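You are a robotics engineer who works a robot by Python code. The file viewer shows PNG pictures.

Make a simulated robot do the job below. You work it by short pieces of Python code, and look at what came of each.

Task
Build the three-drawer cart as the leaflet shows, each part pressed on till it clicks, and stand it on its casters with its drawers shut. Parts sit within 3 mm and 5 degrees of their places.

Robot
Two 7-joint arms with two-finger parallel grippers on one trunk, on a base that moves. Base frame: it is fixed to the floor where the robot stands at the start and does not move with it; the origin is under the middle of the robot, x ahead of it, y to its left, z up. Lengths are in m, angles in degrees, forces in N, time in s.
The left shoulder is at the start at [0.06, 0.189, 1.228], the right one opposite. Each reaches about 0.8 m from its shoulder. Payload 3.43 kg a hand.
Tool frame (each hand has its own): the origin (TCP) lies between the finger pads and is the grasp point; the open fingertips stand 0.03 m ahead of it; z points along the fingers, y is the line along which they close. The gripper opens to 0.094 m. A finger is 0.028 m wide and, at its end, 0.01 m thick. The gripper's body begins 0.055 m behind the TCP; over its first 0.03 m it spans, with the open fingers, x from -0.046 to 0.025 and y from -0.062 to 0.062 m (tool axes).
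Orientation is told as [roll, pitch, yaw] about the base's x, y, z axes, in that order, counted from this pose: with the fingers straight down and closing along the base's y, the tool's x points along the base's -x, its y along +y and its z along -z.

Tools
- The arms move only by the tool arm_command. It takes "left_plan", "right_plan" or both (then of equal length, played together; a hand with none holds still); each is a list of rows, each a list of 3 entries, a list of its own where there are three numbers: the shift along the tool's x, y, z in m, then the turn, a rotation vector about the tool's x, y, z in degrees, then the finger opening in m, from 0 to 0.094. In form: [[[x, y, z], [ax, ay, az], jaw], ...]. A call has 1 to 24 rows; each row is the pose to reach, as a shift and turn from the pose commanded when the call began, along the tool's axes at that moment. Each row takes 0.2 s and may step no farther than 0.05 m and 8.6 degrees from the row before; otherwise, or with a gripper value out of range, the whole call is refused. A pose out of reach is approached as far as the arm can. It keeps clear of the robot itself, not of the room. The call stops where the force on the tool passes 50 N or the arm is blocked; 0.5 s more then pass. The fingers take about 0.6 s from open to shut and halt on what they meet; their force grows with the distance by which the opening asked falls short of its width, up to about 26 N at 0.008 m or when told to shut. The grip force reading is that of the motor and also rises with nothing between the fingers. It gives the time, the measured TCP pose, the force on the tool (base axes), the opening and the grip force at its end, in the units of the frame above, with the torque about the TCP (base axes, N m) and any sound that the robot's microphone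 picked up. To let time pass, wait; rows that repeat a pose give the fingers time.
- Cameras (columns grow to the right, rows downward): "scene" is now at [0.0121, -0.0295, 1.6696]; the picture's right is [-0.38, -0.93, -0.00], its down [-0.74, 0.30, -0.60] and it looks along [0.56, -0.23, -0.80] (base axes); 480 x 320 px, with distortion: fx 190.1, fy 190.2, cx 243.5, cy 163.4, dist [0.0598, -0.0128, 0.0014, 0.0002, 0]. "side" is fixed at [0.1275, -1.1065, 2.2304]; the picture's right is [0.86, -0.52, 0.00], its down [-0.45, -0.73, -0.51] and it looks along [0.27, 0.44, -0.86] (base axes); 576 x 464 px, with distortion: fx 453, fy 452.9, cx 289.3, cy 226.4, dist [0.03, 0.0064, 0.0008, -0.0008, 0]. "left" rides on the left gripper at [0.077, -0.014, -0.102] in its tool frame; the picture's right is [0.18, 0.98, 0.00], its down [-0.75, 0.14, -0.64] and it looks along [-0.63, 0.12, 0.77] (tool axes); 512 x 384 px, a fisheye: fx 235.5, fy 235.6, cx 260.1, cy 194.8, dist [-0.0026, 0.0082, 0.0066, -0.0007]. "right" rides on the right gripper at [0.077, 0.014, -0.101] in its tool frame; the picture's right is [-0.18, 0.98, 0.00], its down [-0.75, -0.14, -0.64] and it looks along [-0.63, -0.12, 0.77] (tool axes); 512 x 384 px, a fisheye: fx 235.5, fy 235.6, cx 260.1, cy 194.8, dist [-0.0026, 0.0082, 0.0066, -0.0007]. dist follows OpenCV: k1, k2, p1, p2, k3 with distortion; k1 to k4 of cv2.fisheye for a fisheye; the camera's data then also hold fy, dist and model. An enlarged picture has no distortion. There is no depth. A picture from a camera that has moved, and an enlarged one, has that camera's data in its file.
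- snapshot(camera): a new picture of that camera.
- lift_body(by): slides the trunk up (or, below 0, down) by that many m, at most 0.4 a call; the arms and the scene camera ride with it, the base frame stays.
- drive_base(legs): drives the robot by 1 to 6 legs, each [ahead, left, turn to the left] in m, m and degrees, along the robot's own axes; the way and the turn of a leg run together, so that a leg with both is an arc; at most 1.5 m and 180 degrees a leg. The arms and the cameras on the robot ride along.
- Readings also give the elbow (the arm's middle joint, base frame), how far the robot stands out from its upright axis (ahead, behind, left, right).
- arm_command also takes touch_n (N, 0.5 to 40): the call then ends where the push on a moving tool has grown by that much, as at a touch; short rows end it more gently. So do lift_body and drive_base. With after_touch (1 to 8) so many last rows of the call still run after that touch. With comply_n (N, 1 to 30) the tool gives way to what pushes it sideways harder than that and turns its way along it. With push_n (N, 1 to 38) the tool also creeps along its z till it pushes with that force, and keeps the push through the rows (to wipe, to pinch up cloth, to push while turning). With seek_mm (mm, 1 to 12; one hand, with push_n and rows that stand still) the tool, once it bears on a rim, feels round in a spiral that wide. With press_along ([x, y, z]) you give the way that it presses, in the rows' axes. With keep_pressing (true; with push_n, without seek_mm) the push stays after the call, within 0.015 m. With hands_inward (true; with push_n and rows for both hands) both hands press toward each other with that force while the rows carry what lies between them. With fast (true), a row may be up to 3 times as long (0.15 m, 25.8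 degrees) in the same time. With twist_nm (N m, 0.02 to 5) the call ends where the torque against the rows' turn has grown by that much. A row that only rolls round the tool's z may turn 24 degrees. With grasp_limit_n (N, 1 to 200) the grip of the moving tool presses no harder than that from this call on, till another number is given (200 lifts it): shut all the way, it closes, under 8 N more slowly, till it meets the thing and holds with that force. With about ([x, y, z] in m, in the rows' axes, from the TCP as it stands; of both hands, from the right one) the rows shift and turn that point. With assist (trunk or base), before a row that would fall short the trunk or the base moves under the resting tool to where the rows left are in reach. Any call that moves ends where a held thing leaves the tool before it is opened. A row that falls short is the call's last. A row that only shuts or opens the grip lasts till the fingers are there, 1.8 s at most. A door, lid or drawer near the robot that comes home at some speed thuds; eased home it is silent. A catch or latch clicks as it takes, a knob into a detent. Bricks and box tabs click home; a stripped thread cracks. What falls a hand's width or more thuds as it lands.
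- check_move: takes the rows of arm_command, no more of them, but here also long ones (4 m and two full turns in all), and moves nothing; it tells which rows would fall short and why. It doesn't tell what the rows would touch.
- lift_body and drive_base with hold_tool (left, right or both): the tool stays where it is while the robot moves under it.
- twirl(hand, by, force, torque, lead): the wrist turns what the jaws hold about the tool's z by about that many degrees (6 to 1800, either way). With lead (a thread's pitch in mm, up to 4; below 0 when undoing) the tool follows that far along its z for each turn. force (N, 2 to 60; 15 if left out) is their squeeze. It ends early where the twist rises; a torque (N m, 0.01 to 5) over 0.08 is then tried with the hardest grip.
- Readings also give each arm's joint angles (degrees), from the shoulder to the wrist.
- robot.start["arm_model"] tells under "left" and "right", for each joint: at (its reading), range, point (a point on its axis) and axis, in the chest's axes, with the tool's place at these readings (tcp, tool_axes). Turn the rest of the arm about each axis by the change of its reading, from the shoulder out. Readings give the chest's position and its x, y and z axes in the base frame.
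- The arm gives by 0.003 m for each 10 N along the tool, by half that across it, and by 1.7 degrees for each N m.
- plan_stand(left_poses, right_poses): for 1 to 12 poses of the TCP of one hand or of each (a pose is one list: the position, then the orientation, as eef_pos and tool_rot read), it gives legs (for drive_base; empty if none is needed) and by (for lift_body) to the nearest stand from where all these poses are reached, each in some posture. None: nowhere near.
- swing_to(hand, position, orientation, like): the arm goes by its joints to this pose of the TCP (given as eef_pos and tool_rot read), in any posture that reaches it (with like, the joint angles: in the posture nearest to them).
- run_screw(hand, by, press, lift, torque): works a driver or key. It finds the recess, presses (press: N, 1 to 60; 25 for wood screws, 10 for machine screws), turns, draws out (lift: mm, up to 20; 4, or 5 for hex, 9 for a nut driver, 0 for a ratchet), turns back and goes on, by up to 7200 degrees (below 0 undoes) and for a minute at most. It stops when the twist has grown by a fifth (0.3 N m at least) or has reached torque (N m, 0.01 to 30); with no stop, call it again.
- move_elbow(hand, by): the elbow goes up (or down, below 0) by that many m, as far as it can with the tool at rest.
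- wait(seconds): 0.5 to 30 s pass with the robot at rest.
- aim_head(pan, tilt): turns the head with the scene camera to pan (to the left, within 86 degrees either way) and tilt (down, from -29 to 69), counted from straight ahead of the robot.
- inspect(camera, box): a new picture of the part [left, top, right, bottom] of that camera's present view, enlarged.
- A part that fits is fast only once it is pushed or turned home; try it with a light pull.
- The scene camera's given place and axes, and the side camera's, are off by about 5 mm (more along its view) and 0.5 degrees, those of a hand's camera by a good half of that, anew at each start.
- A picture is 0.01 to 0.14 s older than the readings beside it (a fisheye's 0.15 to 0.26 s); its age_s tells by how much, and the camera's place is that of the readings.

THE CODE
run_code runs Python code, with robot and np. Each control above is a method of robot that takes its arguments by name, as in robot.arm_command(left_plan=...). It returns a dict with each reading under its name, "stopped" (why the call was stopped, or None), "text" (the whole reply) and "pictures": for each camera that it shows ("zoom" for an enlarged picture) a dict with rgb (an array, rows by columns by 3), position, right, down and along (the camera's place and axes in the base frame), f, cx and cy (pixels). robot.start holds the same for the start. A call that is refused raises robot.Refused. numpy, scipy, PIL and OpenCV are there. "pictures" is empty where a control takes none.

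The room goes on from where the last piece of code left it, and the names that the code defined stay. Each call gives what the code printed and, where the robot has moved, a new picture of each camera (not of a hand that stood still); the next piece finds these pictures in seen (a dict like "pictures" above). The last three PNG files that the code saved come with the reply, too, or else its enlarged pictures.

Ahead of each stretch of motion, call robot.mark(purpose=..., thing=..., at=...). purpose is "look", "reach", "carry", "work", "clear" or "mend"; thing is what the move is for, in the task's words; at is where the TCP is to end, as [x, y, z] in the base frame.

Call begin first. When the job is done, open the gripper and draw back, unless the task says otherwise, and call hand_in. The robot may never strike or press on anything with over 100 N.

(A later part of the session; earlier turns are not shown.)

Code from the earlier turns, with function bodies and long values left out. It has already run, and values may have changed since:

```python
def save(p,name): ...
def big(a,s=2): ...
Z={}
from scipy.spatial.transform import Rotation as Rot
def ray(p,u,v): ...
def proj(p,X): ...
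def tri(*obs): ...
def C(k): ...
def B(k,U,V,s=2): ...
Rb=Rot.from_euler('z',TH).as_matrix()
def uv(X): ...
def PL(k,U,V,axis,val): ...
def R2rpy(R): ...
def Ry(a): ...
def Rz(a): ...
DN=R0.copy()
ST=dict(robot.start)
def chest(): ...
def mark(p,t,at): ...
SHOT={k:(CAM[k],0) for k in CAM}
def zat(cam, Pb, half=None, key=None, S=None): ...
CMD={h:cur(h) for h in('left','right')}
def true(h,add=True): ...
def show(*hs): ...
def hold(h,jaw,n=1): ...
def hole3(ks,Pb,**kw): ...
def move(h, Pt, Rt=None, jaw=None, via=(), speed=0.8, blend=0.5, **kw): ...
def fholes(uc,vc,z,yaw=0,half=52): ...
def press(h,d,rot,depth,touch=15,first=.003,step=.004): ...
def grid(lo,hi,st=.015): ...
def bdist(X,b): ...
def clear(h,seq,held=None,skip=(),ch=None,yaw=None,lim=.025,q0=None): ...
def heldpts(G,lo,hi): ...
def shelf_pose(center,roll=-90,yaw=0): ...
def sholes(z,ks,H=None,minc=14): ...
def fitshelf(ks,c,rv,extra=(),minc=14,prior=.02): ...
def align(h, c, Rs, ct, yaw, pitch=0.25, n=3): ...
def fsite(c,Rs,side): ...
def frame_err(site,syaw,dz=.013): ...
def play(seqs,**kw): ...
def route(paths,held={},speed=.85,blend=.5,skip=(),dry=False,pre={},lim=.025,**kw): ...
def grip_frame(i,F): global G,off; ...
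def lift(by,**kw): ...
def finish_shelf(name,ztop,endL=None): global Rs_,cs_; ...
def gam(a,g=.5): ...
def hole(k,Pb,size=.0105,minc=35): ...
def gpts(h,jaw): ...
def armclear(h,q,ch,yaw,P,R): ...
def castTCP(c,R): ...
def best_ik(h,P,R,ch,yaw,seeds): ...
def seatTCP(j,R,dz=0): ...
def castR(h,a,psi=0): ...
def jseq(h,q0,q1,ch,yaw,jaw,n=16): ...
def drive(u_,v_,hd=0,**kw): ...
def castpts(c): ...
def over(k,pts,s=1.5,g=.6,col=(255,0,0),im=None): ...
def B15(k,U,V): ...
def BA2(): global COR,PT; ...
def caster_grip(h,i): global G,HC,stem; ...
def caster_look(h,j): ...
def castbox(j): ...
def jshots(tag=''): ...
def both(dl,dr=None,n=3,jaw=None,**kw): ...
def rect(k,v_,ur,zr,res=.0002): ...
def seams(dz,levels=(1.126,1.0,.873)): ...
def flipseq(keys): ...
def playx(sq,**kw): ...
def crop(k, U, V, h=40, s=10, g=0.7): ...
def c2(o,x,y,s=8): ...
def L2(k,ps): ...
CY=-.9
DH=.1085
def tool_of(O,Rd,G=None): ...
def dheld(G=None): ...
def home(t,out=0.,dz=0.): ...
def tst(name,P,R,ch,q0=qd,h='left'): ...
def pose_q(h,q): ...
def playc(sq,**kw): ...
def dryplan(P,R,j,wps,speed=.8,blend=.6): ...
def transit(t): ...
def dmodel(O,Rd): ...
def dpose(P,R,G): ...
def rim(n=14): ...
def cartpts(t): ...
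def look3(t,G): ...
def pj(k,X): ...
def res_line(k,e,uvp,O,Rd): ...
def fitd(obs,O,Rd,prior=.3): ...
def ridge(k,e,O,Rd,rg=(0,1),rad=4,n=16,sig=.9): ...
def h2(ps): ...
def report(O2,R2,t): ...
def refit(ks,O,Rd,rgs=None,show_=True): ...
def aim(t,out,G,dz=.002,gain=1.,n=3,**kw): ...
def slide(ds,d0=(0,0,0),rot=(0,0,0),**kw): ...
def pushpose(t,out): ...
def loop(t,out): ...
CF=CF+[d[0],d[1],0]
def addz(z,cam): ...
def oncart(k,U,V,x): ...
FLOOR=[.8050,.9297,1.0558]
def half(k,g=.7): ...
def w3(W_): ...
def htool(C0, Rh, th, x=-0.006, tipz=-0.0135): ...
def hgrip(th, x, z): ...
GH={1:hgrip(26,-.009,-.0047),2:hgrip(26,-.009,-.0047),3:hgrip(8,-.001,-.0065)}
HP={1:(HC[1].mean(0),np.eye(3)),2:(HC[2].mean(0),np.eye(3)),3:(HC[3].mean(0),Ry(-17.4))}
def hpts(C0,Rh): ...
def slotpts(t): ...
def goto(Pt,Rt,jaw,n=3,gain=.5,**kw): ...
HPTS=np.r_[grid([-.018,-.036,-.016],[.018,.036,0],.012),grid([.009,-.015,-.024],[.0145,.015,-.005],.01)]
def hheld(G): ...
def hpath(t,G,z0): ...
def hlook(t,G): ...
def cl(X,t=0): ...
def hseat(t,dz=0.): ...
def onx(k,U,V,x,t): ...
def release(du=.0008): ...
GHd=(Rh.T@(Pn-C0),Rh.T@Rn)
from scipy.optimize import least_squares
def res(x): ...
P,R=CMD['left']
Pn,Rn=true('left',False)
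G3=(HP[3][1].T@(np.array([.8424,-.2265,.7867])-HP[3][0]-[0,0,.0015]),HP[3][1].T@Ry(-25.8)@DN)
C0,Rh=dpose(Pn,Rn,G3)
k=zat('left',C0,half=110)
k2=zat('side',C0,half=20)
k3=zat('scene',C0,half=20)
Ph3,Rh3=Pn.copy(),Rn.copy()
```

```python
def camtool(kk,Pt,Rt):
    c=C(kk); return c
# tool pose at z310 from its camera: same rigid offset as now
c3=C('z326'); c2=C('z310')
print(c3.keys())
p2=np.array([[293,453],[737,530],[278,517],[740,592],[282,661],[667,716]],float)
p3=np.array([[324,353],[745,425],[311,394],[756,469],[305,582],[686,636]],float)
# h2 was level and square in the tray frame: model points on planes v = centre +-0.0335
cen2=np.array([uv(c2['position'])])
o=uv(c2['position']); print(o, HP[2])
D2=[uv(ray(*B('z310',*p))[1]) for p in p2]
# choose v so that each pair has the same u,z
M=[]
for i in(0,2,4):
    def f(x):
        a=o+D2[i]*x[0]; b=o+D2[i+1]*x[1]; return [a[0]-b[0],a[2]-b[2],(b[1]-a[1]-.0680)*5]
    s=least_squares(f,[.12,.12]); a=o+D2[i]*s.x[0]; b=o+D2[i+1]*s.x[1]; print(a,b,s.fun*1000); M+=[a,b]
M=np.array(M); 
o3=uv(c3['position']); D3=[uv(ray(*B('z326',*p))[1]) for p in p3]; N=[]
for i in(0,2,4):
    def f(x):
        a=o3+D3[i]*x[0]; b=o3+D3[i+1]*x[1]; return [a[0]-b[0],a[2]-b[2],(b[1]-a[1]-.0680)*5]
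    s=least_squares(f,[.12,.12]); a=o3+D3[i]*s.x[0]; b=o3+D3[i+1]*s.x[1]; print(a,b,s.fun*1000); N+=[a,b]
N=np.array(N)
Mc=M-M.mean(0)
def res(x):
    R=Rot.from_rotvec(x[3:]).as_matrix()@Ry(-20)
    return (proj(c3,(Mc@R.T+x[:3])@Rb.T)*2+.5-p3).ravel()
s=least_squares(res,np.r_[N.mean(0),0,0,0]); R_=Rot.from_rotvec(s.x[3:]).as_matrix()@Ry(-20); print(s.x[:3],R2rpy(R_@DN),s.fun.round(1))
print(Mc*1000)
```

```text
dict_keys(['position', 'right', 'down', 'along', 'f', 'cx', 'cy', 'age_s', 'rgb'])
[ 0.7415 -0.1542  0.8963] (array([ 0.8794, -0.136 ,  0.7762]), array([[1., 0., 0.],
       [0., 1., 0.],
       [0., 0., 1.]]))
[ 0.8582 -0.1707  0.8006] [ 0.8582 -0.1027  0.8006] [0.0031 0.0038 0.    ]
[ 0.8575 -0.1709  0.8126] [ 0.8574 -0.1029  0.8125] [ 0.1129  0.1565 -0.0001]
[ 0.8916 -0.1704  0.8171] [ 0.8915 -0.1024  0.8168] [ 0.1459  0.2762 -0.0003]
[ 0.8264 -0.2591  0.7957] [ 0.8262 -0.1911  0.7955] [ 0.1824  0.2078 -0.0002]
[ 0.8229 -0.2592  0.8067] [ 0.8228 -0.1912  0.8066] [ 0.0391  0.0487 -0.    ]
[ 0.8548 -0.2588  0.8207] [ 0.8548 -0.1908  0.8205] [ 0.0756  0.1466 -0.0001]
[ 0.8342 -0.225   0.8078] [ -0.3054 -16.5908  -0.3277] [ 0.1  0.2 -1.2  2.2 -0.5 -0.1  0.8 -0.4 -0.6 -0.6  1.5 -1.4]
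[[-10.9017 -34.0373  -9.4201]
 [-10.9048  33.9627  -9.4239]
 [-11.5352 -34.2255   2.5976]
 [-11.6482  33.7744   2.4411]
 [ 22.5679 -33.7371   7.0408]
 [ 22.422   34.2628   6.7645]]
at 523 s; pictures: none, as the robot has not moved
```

```python
f2=[(270,957),(112,541),(761,545),(723,772),(273,459)]; f3=[(302,841),(161,464),(761,468),(715,676),(301,388)]
A_=np.array([uv(ray(*B('z310',*p))[1]) for p in f2]); B_=np.array([uv(ray(*B('z326',*p))[1]) for p in f3])
Q,e=Rot.align_vectors(B_,A_); Q=Q.as_matrix(); print(e,np.degrees(Rot.from_matrix(Q).as_rotvec()))
R310=Q.T@Rh3; tt=Rh3.T@(o3-Ph3); P310=o-R310@tt; print(P310,R2rpy(R310))
C2,R2_=dpose(P310,R310,GHd); print('h2',C2,R2rpy(R2_@DN),(C2-M.mean(0))*1000)
# h3 = rigid image of h2
C3=s.x[:3]+R_@(C2-M.mean(0)); R3=R_@R2_; print('h3',C3,R2rpy(R3@DN))
G3=(R3.T@(Ph3-C3),R3.T@Rh3); print(G3,R2rpy(G3[1]))
save(over('z326',hpts(C3,R3),2,.8),'a.png'); save(over('z310',hpts(C2,R2_),2,.8),'b.png'); save(over('z327',hpts(C3,R3),2,.8),'c.png')
Ps,Rs=tool_of(*hseat(2,0),G3); print(Ps,R2rpy(Rs))
for cz in(1.27,1.32,1.36,1.40):
    ch=np.r_[chest()[:2],cz]; print(cz); q=ST['left_joint angles']
    for n_,(P_,R__,j) in enumerate(hpath(2,G3,1.05)): q=tst(str(n_),P_,R__,ch,q)
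    tst('seat',Ps,Rs,ch,q)
```

```text
0.013460258738254429 [ 0.3099  0.0951 -0.1695]
[ 0.8559 -0.137   0.8368] [ -0.2168 -26.1505   0.145 ]
h2 [ 0.8786 -0.1365  0.8146] [-0.2964 -0.1557 -0.4602] [9.4888 0.1981 4.581 ]
h3 [ 0.842  -0.2248  0.8149] [ -0.4648 -16.7484  -0.8074]
(array([-0.0054, -0.0007,  0.0195]), array([[-0.9868, -0.0109,  0.1617],
       [-0.0086,  0.9998,  0.0151],
       [-0.1618,  0.0135, -0.9867]])) [ 0.7836 -9.3121  0.4983]
[0.4702 0.2332 1.1585] [ 0.7836 -9.3121 -0.4017]
1.27
0              [ 0.7   -0.035  1.05 ] q [ 25.  39.  19.  87.   9.  27. -33.] err 0.0
1              [ 0.5   -0.005  1.205] q [ 48.  -0.  16. 119.  12.  39. -57.] err 0.0
2              [0.405 0.07  1.2  ] q [ 73.   2.  18. 116.  20.  42. -88.] err 0.0
3              [0.43  0.198 1.193] q [ 73.  27.  10.  87.  11.  53. -80.] err 0.0
4              [0.46  0.233 1.185] q [ 71.  45. -12.  90.  11.  53. -77.] err 3.6
seat           [0.47  0.233 1.159] q [ 70.  48. -12.  88.  11.  52. -76.] err 0.0
1.32
0              [ 0.7   -0.035  1.05 ] q [ 25.  44.  23.  83.  11.  22. -35.] err 0.0
1              [ 0.5   -0.005  1.205] q [ 48.   3.  23. 119.  15.  29. -61.] err 0.0
2              [0.405 0.07  1.2  ] q [ 73.   4.  26. 115.  25.  34. -94.] err 0.0
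3              [0.43  0.198 1.193] q [ 73.  28.  17.  87.  12.  46. -81.] err 0.0
4              [0.46  0.233 1.185] q [ 71.  38.  13.  76.  11.  50. -78.] err 0.0
seat           [0.47  0.233 1.159] q [ 70.  40.  14.  75.  11.  47. -77.] err 0.0
1.36
0              [ 0.7   -0.035  1.05 ] q [ 25.  49.  26.  78.  13.  19. -37.] err 0.0
1              [ 0.5   -0.005  1.205] q [ 48.   5.  30. 117.  19.  23. -66.] err 0.0
2              [0.405 0.07  1.2  ] q [ 73.   5.  35. 110.  29.  28. -99.] err 0.0
3              [0.43  0.198 1.193] q [ 73.  29.  24.  83.  13.  41. -83.] err 0.0
4              [0.46  0.233 1.185] q [ 71.  39.  20.  72.  12.  46. -79.] err 0.0
seat           [0.47  0.233 1.159] q [ 70.  42.  20.  71.  12.  43. -79.] err 0.0
1.4
0              [ 0.7   -0.035  1.05 ] q [ 25.  54.  29.  72.  14.  17. -39.] err 0.0
1              [ 0.5   -0.005  1.205] q [ 48.   6.  41. 110.  25.  18. -71.] err 0.0
2              [0.405 0.07  1.2  ] q [  73.    4.   48.  102.   33.   25. -104.] err 0.0
3              [0.43  0.198 1.193] q [ 73.  30.  34.  76.  14.  38. -84.] err 0.0
4              [0.46  0.233 1.185] q [ 71.  40.  29.  66.  13.  43. -80.] err 0.0
seat           [0.47  0.233 1.159] q [ 70.  43.  29.  64.  13.  41. -80.] err 0.0
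at 523 s; pictures: a.png, b.png, c.png
```

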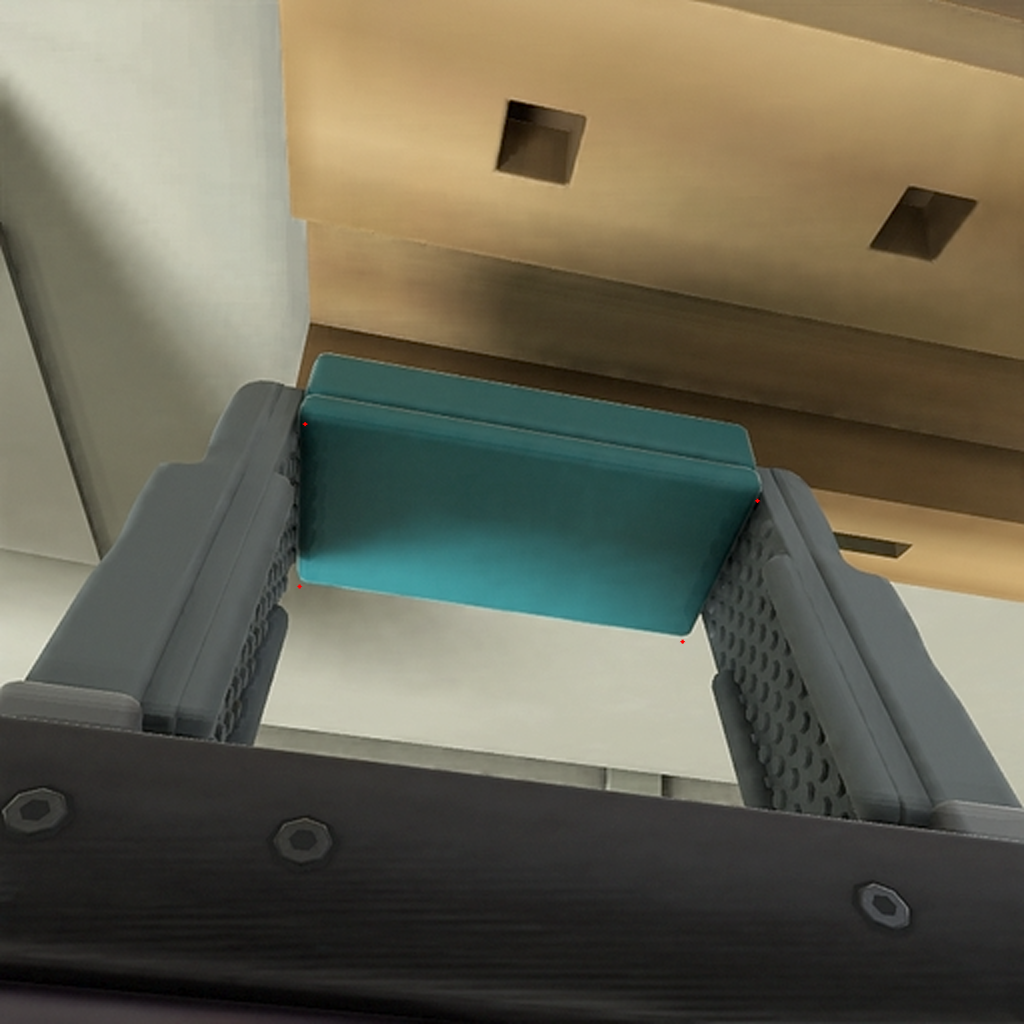

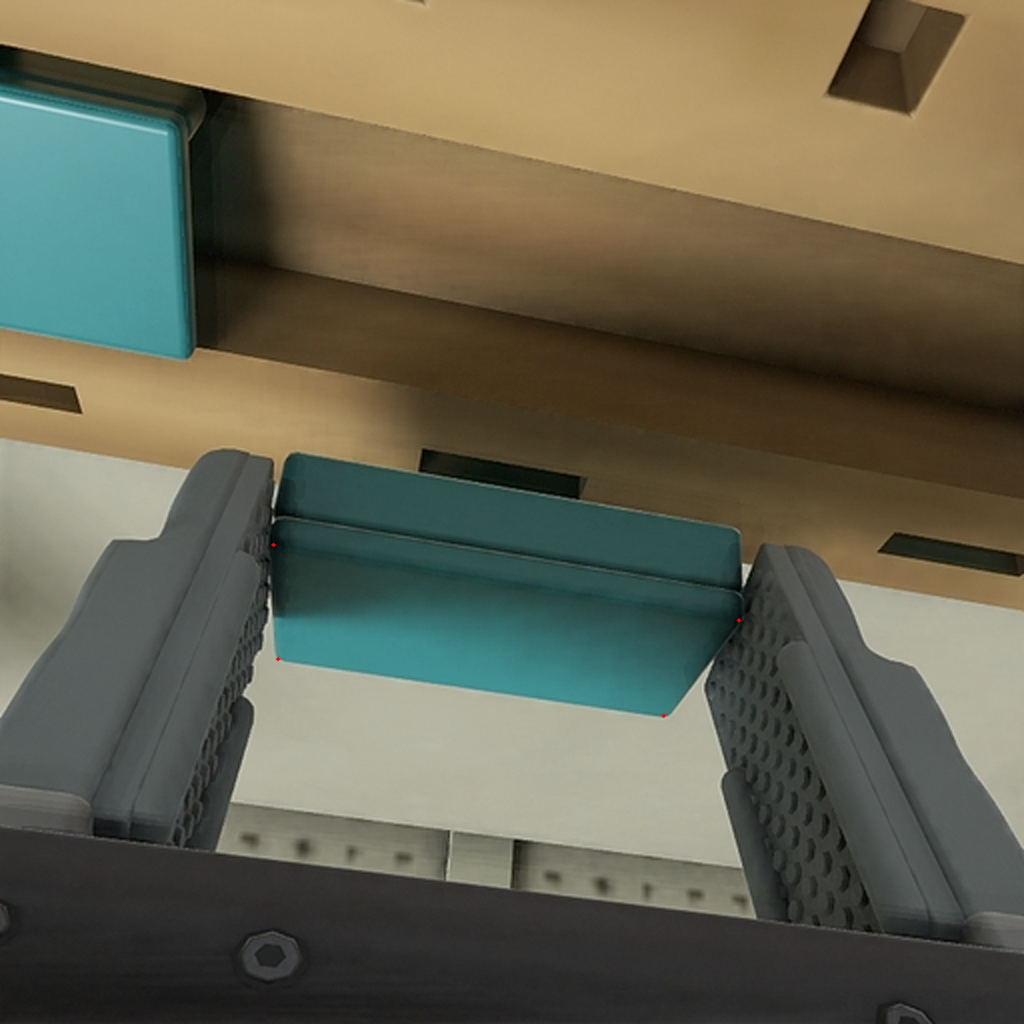

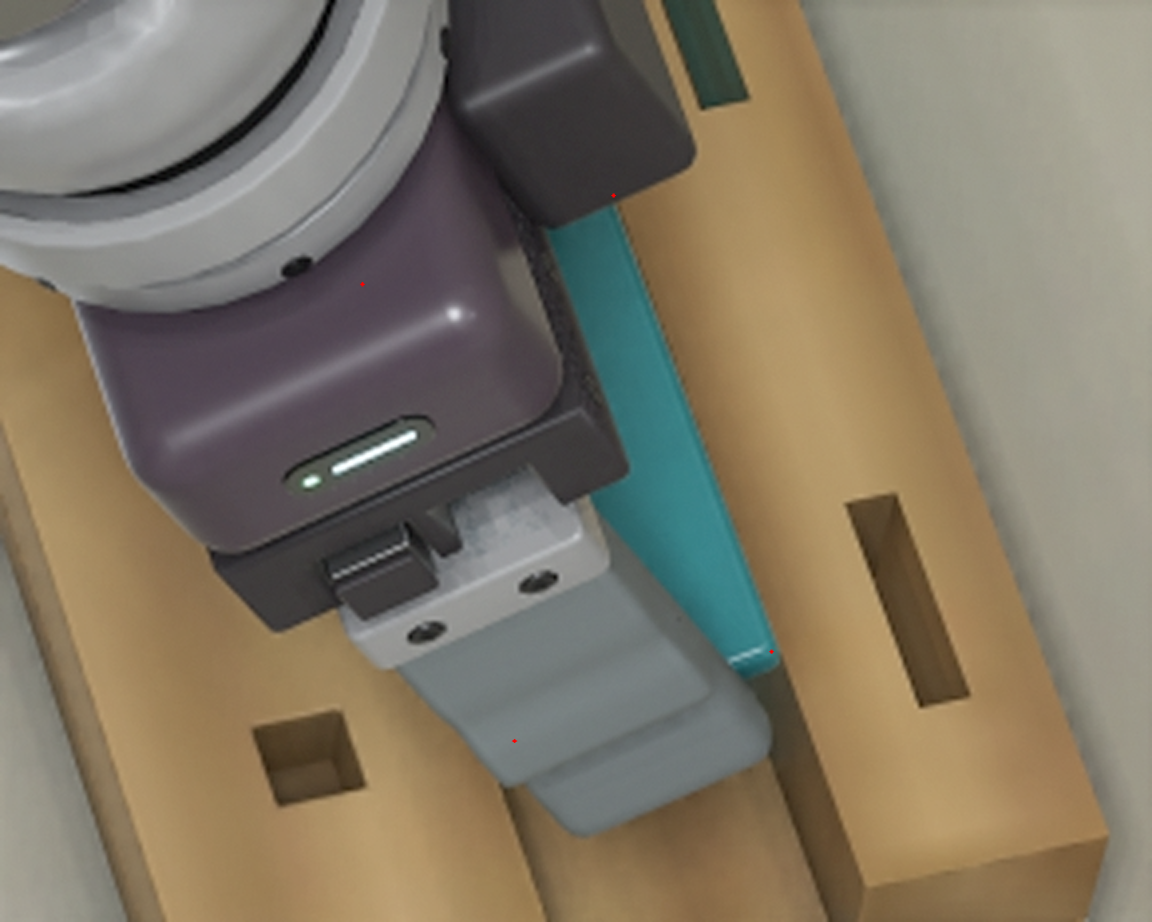

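```python
G3=(np.array([-.0053,-.0004,.0200]),Rot.from_euler('xyz',[.3,-9.3,.3],degrees=True).as_matrix()@DN); print(R2rpy(G3[1]))
mark('carry','third handle',tool_of(*hseat(2,0.),G3)[0])
r=lift(.08); show('left')
paths={'left':hpath(2,G3,1.09)}
sq=route(paths,held={'left':hheld(G3)},speed=.85,blend=.5,dry=True)
for P,R,j in sq['left']: print(np.round(P,4),R2rpy(R).round(1),round(j,3))
```

```text
[ 0.3 -9.3  0.3]
t=525.0 stopped: None | 
  chest [ 0.2098 -0.4119  1.3497]
  left [ 0.8312 -0.2265  0.9118] rpy [  0.1 -25.9  -0.1] F [ 0.4  0.2 -0.2] T [0.02 0.03 0.  ] w 0.0712 g 25.9 q [0, 83, 13, 55, -4, 3, 4]
 clear left 22 rows; ik 0.0 end q [ 71.  34.  28.  65.  11.  50. -78.] min|q6| 4.0 max dq 12.0 {('held', 'cart'): (0.01, 21), ('held', 'lug2'): (0.004, 21), ('finger', 'cart'): (0.015, 21), ('finger', 'lug2'): (0.021, 21)}
 check: every row is in reach
[ 0.8218 -0.2133  0.9245] [  0.1 -24.8  -0.1] 0.0
[ 0.804  -0.1872  0.9487] [  0.1 -22.7  -0.1] 0.0
[ 0.7862 -0.1611  0.9729] [  0.1 -20.5  -0.1] 0.0
[ 0.7684 -0.1351  0.9971] [  0.  -18.3  -0.1] 0.0
[ 0.7506 -0.109   1.0213] [  0.  -16.2  -0.1] 0.0
[ 0.7327 -0.0829  1.0455] [  0. -14.  -0.] 0.0
[ 0.7149 -0.0568  1.0697] [  0.  -11.8  -0. ] 0.0
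[ 0.6929 -0.0361  1.0928] [  0.  -10.2  -0. ] 0.0
[ 0.6602 -0.029   1.1129] [  0. -10.   0.] 0.0
[ 0.626  -0.0239  1.1325] [  0. -10.   0.] 0.0
[ 0.5918 -0.0188  1.1522] [  0. -10.   0.] 0.0
[ 0.5576 -0.0136  1.1719] [  0. -10.   0.] 0.0
[ 0.5234 -0.0085  1.1915] [  0. -10.   0.] 0.0
[0.4903 0.0037 1.2035] [  0.  -10.5   0. ] 0.0
[0.4589 0.0274 1.2028] [  0.  -11.7   0. ] 0.0
[0.4277 0.0521 1.2012] [  0. -13.   0.] 0.0
[0.4093 0.0814 1.1994] [  0.  -13.5  -0.1] 0.0
[0.4148 0.1196 1.1973] [  0.1 -12.2  -0.2] 0.0
[0.4224 0.1586 1.1952] [  0.2 -10.8  -0.4] 0.0
[0.4328 0.1961 1.1923] [ 0.3 -9.6 -0.6] 0.0
[0.4501 0.2216 1.1877] [ 0.3 -9.3 -0.6] 0.0
[0.4603 0.2335 1.185 ] [ 0.3 -9.3 -0.6] 0.0
at 525 s; pictures: scene, right, left, side
```

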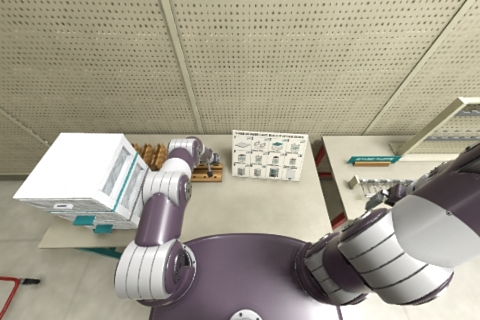

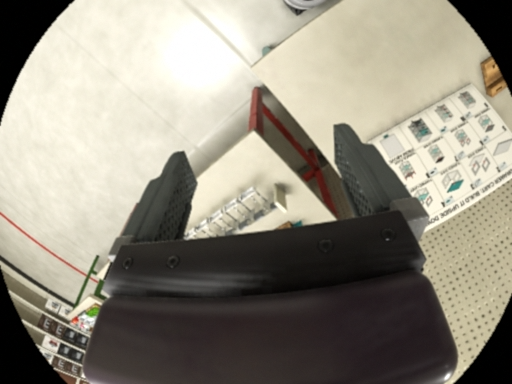

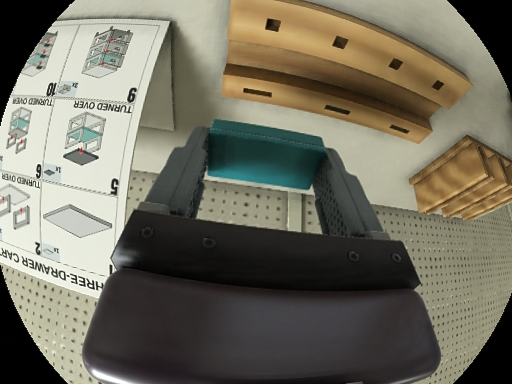

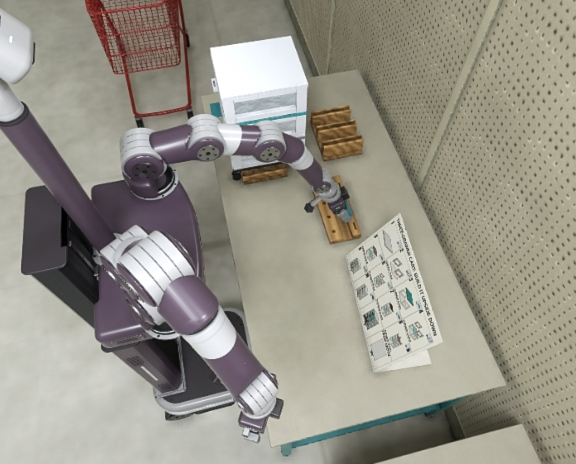

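```python
r=play(sq); show('left'); print(r['stopped'])
ks=hlook(2,G3); print(ks)
```

```text
t=530.5 stopped: None | 
  off left [-2.4  2.9 -0.8] [-0.16 -0.07  0.02]
  left [0.4578 0.2364 1.1842] rpy [ 0.1 -9.4 -0.6] F [ 0.9 -0.  -0.7] T [ 0.02  0.01 -0.03] w 0.0712 g 25.9 q [71, 36, 26, 67, 12, 49, -79]
None
handle rel seat [-12.5   2.6  25.2] [-0.16 -0.08  0.02]
['z329', 'z330', 'z331']
at 530 s; pictures: scene, left, side, a.png, b.png, c.png
```

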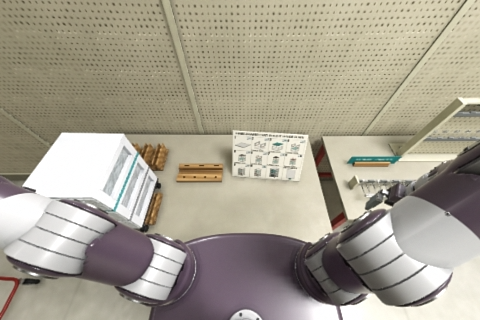

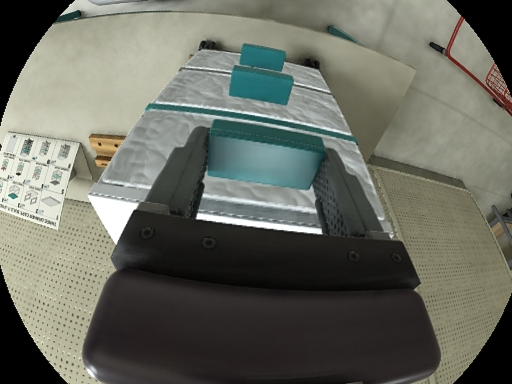

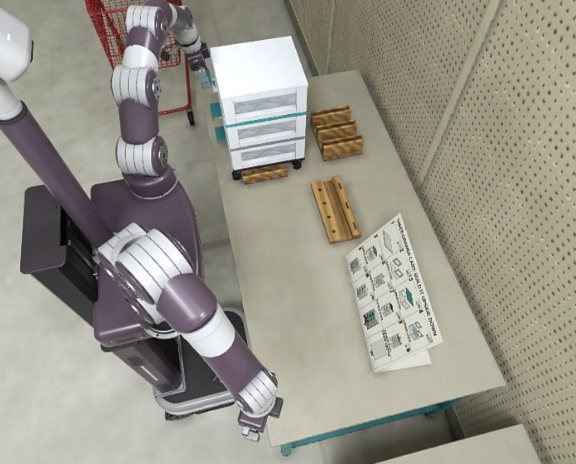

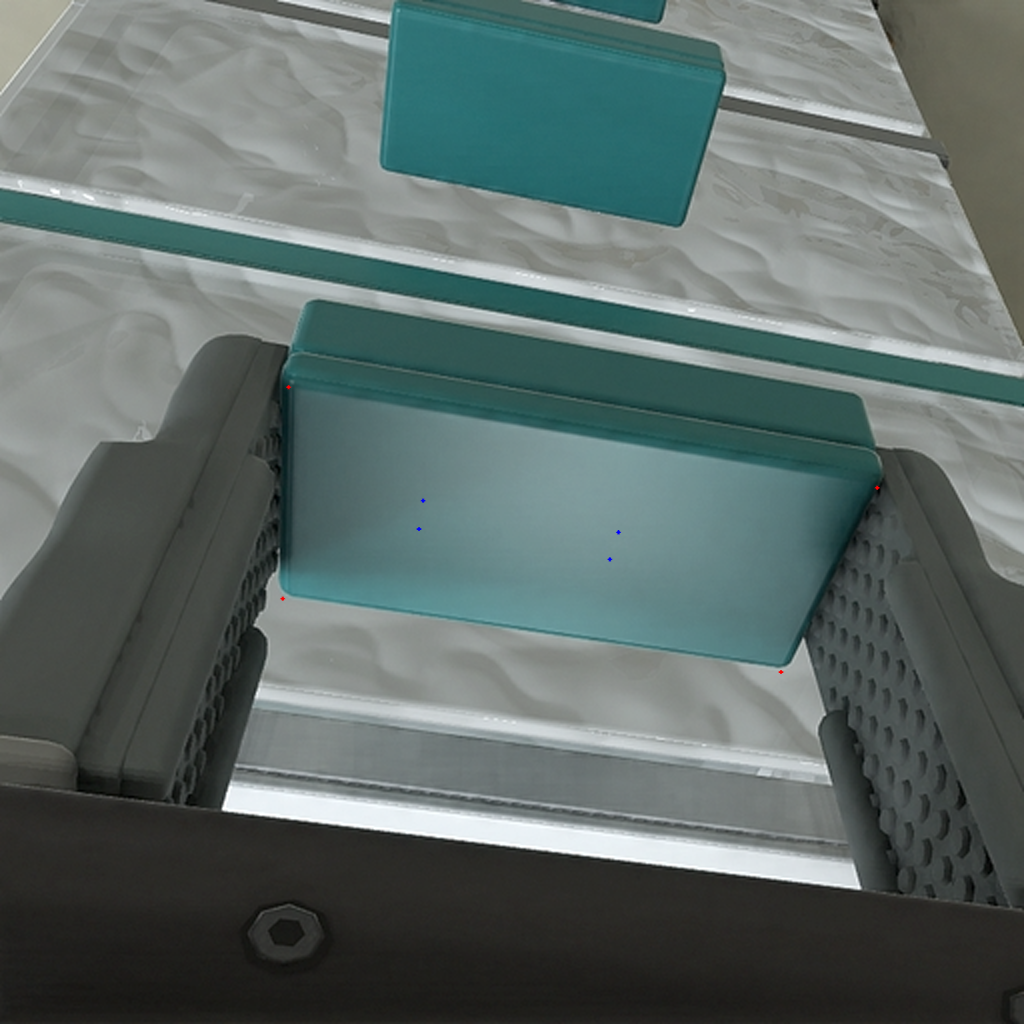

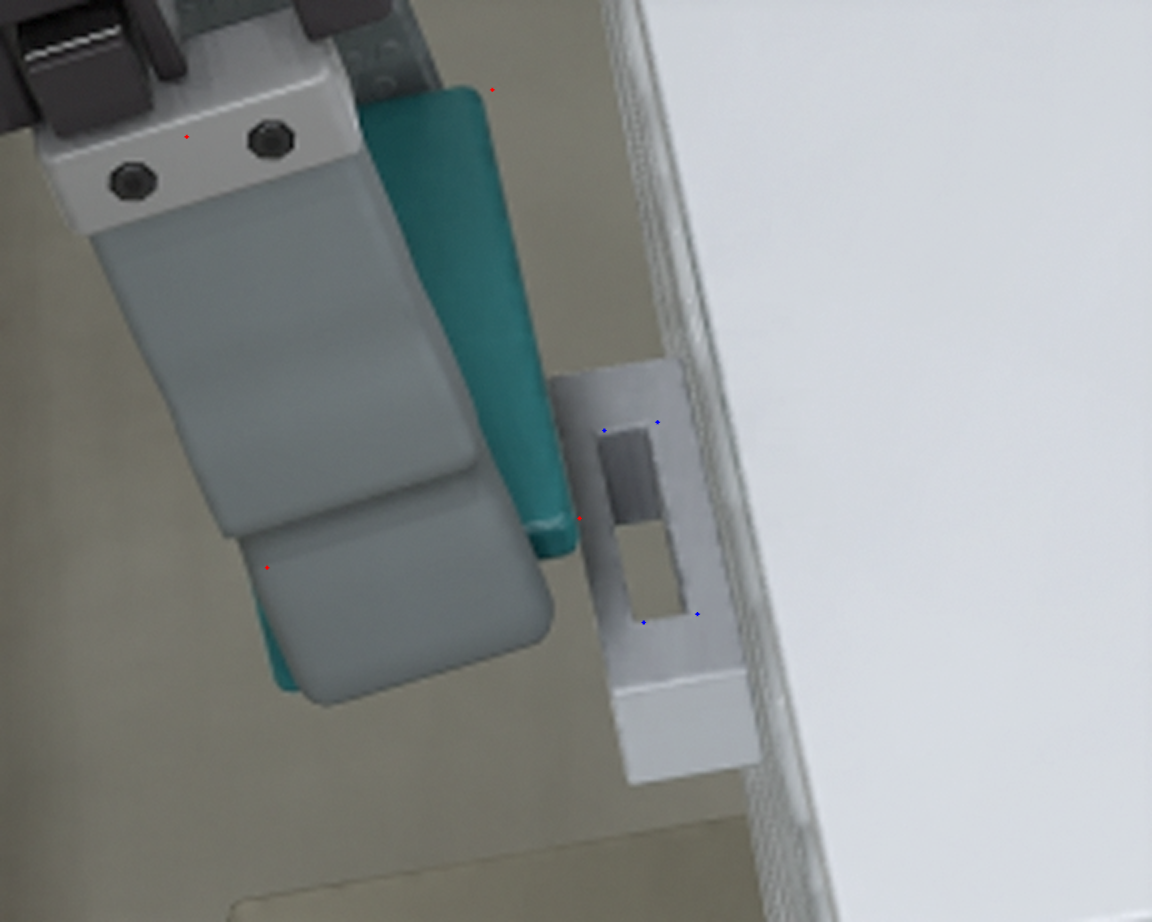

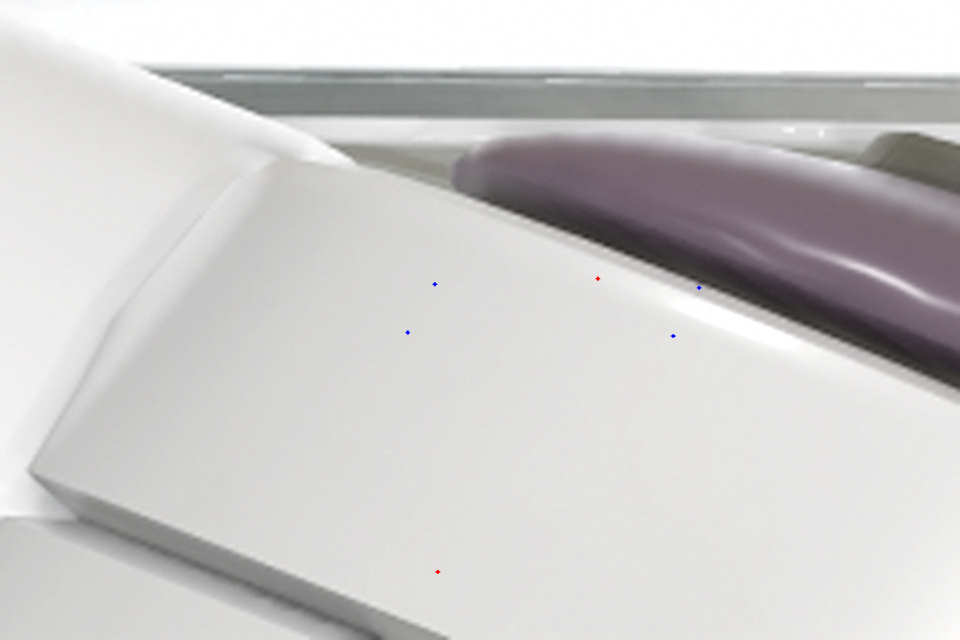

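```python
kh,kd,_=ks
Pn,Rn=true('left',False); C0,Rh=dpose(Pn,Rn,G3); print('model',[cl(p,2).round(1) for p in hpts(C0,Rh)])
a=cl(uv(tri(B(kh,281,594),B(kd,573,516))[0]),2); b=cl(uv(tri(B(kh,787,667),B(kd,481,87))[0]),2); print('rear corners',a.round(1),b.round(1))
zt=home(2)[2]-.0303
S=[cl(PL(kd,*p,2,zt),2) for p in[(597,434),(648,426),(689,612),(636,621)]]; print('slot',np.round(S,1),np.mean(S,0))
L=[cl(PL(kd,*p,2,zt),2) for p in[(551,378),(678,357),(744,669),(613,691)]]; print('lug',np.round(L,1),np.mean(L,0))
# middle handle seen by the hand camera
zt1=hseat(1)[0][2]
H=[cl(PL(kh,*p,2,zt1),1) for p in[(380,167),(685,227),(393,14),(726,76)]]; print('h2',np.round(H,1),np.mean(H,0))
k2=zat('side',home(1)+[-.02,0,-.025],half=14); save(over(k2,hpts(*hseat(1)),2,.8),'a.png')
k3=zat('left',home(1)+[-.02,0,-.025],half=55); save(over(k3,hpts(*hseat(1)),2,.8),'b.png')
save(big(gam(Z['z316']['rgb'],.8),2),'c.png')
```

```text
model [array([-51.5, -32.4,  -0. ]), array([-51.6,  37.6,  -0.2]), array([-17.5, -32.4,   0. ]), array([-17.6,  37.6,  -0.2])]
rear corners [-18.3 -32.4   0.3] [-18.7  38.2  -0.1]
slot [[-13.4  15.3 -30.3]
 [ -7.6  15.3 -30.3]
 [ -7.4 -15.2 -30.3]
 [-13.3 -15.3 -30.3]] [-10.4169   0.0028 -30.3   ]
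lug [[-17.2  25.4 -30.3]
 [ -2.8  25.6 -30.3]
 [ -2.7 -25.5 -30.3]
 [-17.3 -25.7 -30.3]] [ -9.9892  -0.042  -30.3   ]
h2 [[ -4.6 -35.9 -25.3]
 [ -4.7  36.  -25.3]
 [-37.  -35.9 -25.3]
 [-38.9  35.2 -25.3]] [-21.2971  -0.1405 -25.3   ]
at 530 s; pictures: a.png, b.png, c.png
```

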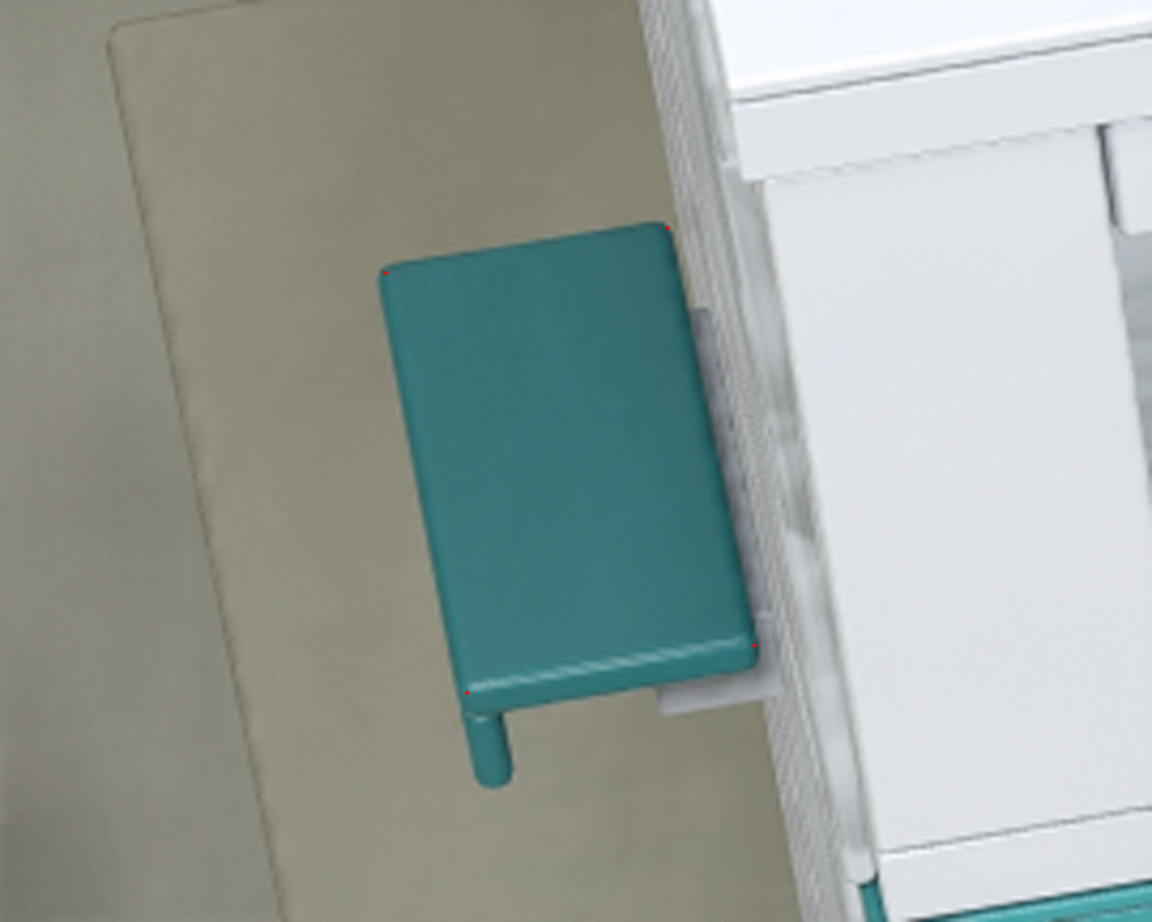

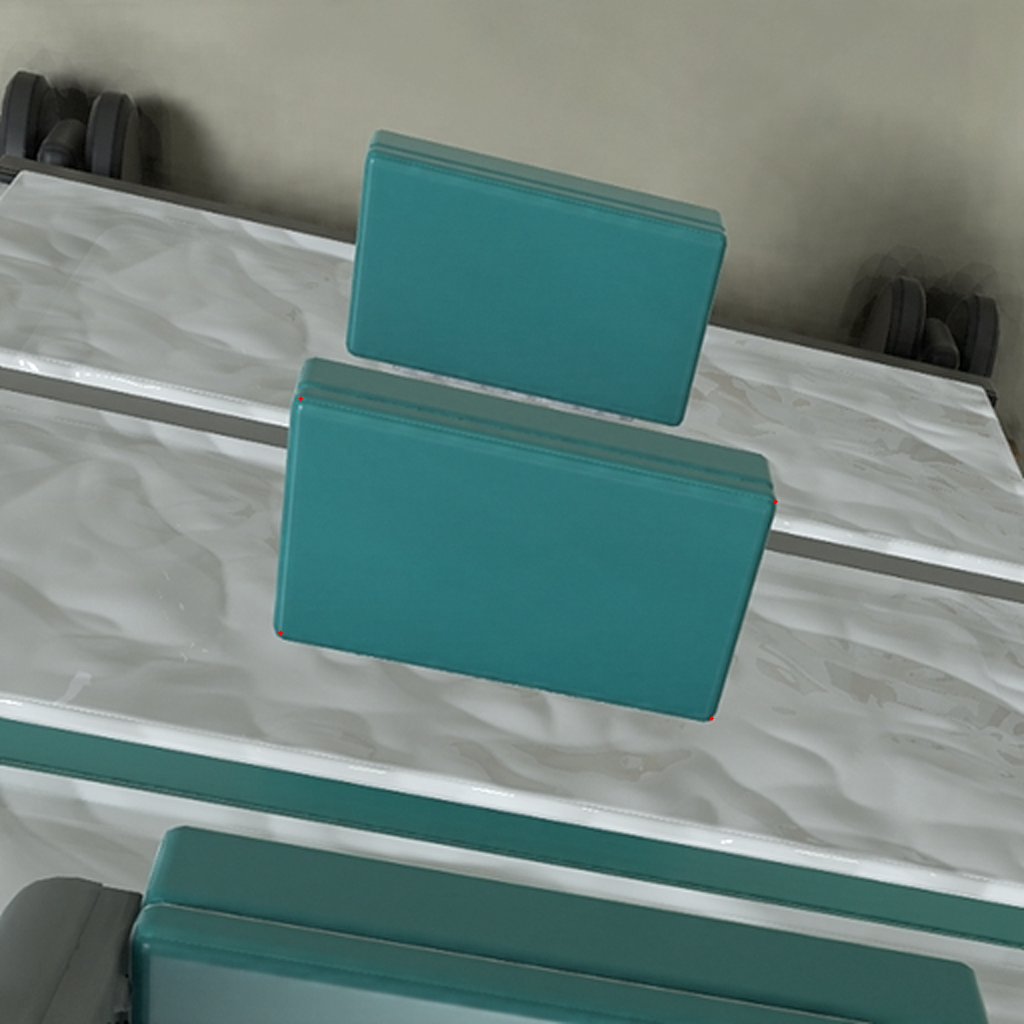

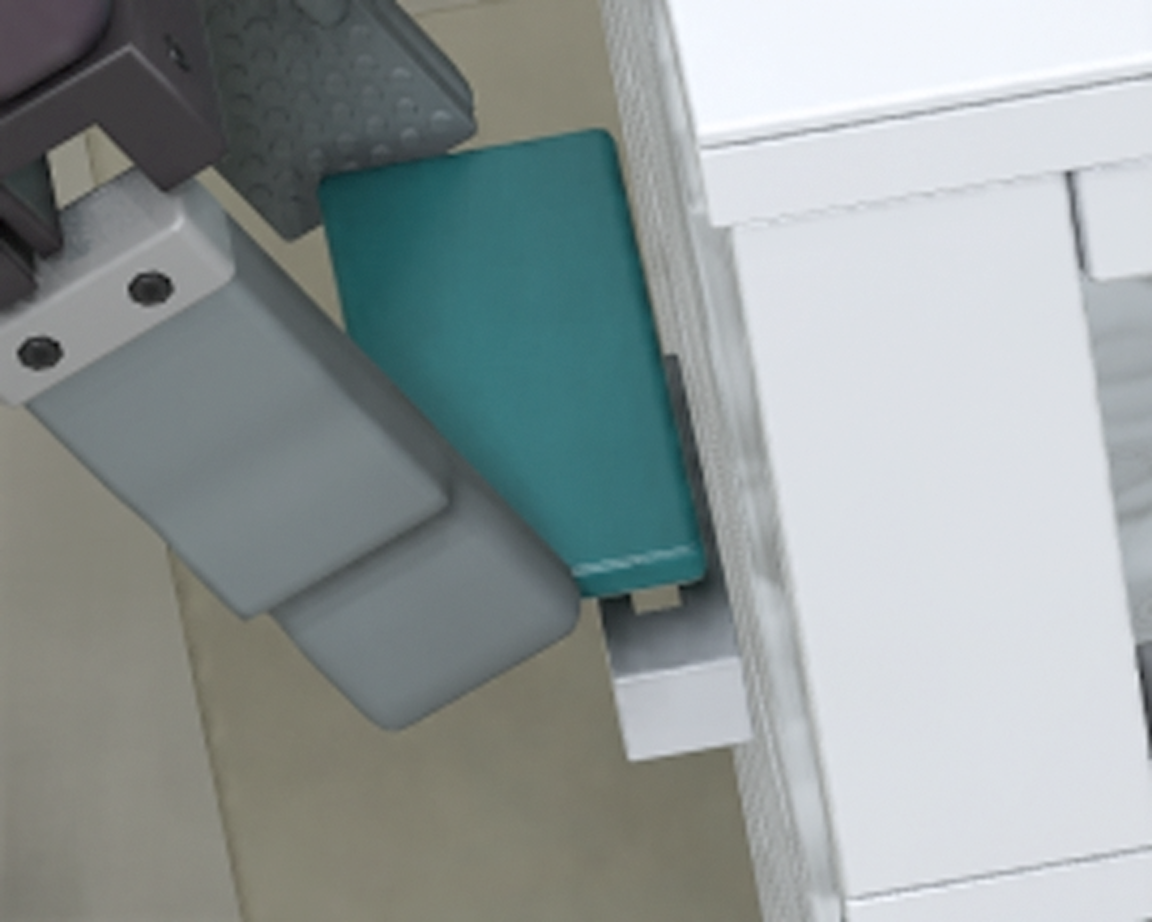

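```python
G3=(G3[0]+[.0013,-.0003,0],G3[1])
C0,Rh=dpose(Pn,Rn,G3)
def lip(C0,Rh): return [np.array(C0)+Rh@p for p in([-.017,-.035,-.017],[-.013,-.035,-.017],[-.017,-.035,0],[.017,-.035,0],[.017,-.035,-.005],[.017,.035,0],[-.017,.035,-.017],[-.017,.035,0])]
save(over(k2,lip(*hseat(1)),2,.8),'a.png'); save(over(kd,lip(C0,Rh),2,.8),'b.png')
im=np.vstack([over(k3,lip(*hseat(1)),2,.8)[300:760],over(kh,lip(C0,Rh),2,.8)[260:720]]); save(im,'c.png')
```

```text
at 530 s; pictures: a.png, b.png, c.png
```

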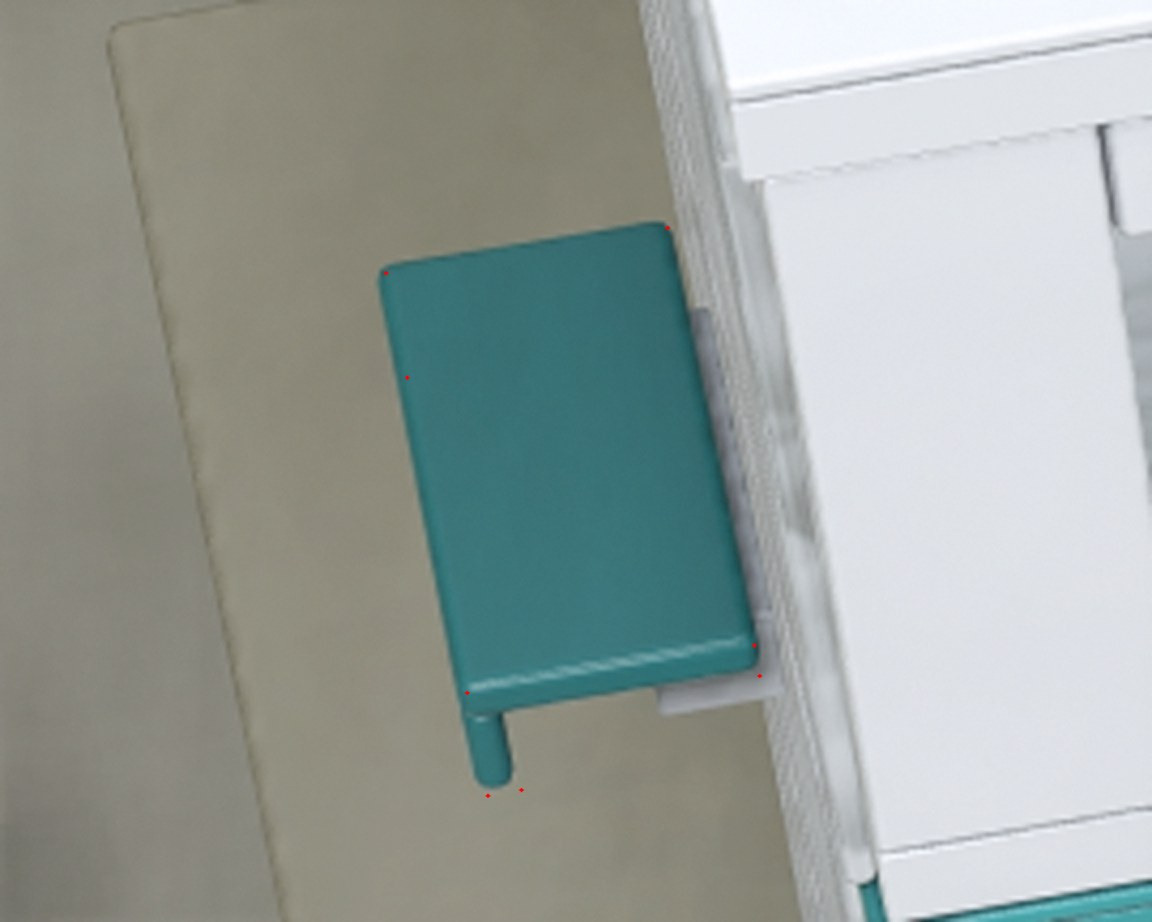

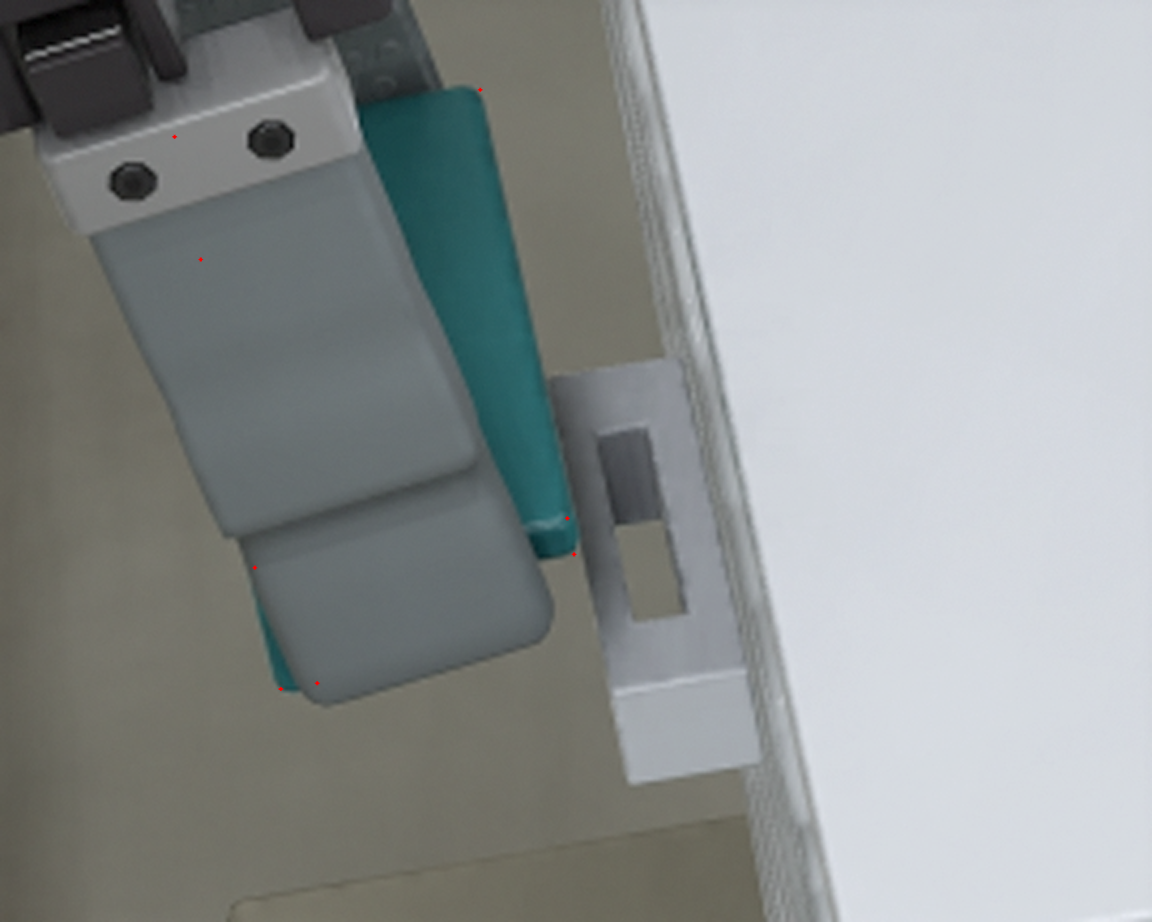

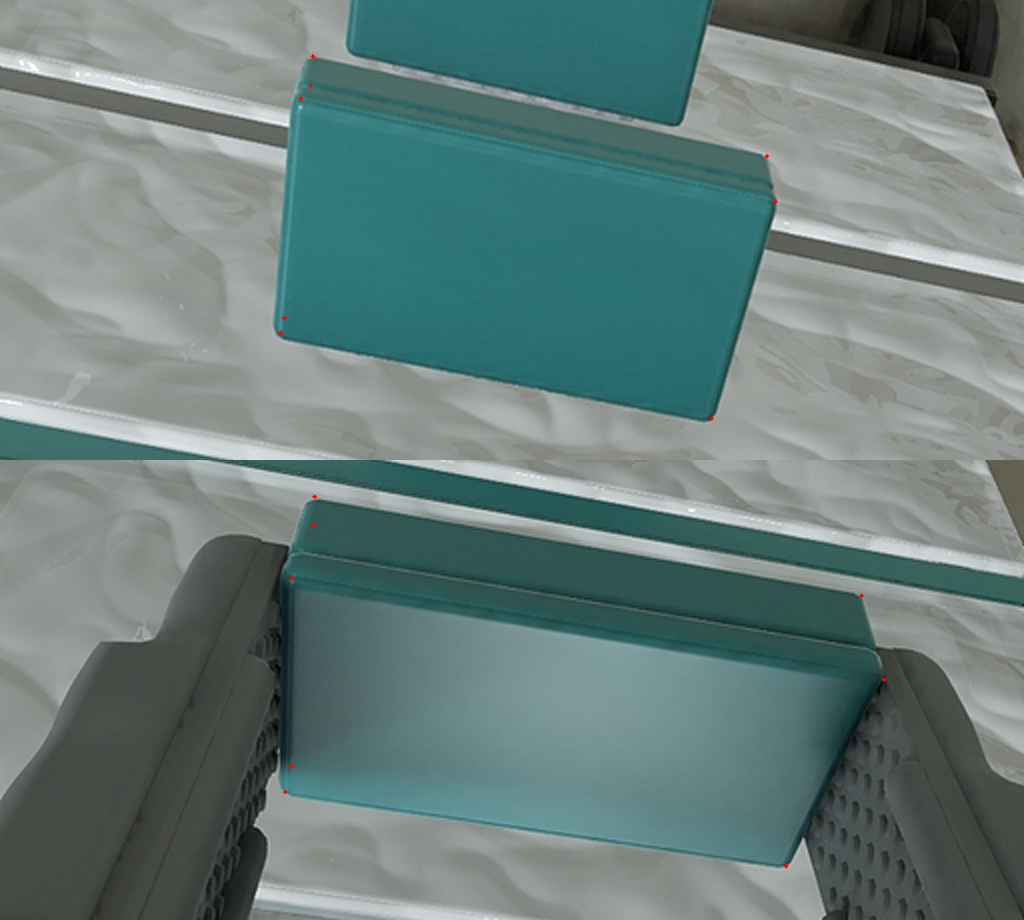

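```python
for dz in(-.0433,):
    print('mid lug',[cl(PL(k2,*p,2,home(1)[2]+dz),1).round(1) for p in[(660,714),(778,696)]])
    print('top lug',[cl(PL(kd,*p,2,home(2)[2]+dz),2).round(1) for p in[(629,783),(759,762)]])
print('mid far end',cl(PL(k2,707,308,2,home(1)[2]-.0303),1).round(1),'top',cl(PL(kd,678,357,2,home(2)[2]-.0303),2).round(1))
zz=FLOOR[2]-.004
ka=zat('left',CF+Rz(CY)@[0,-.118,0]+[0,0,zz],half=22); kb=zat('left',CF+Rz(CY)@[0,.118,0]+[0,0,zz],half=22)
save(big(gam(Z[ka]['rgb'],.9),2),'a.png'); save(big(gam(Z[kb]['rgb'],.9),2),'b.png'); print(DH,FLOOR)
```

```text
mid lug [array([-17.3, -25.6, -43.3]), array([ -3.2, -25.8, -43.3])]
top lug [array([-17.4, -26. , -43.3]), array([ -2.9, -25.9, -43.3])]
mid far end [ -2.3  25.9 -30.3] top [ -2.8  25.6 -30.3]
0.1085 [0.805, 0.9297, 1.0558]
at 530 s; pictures: a.png, b.png
```

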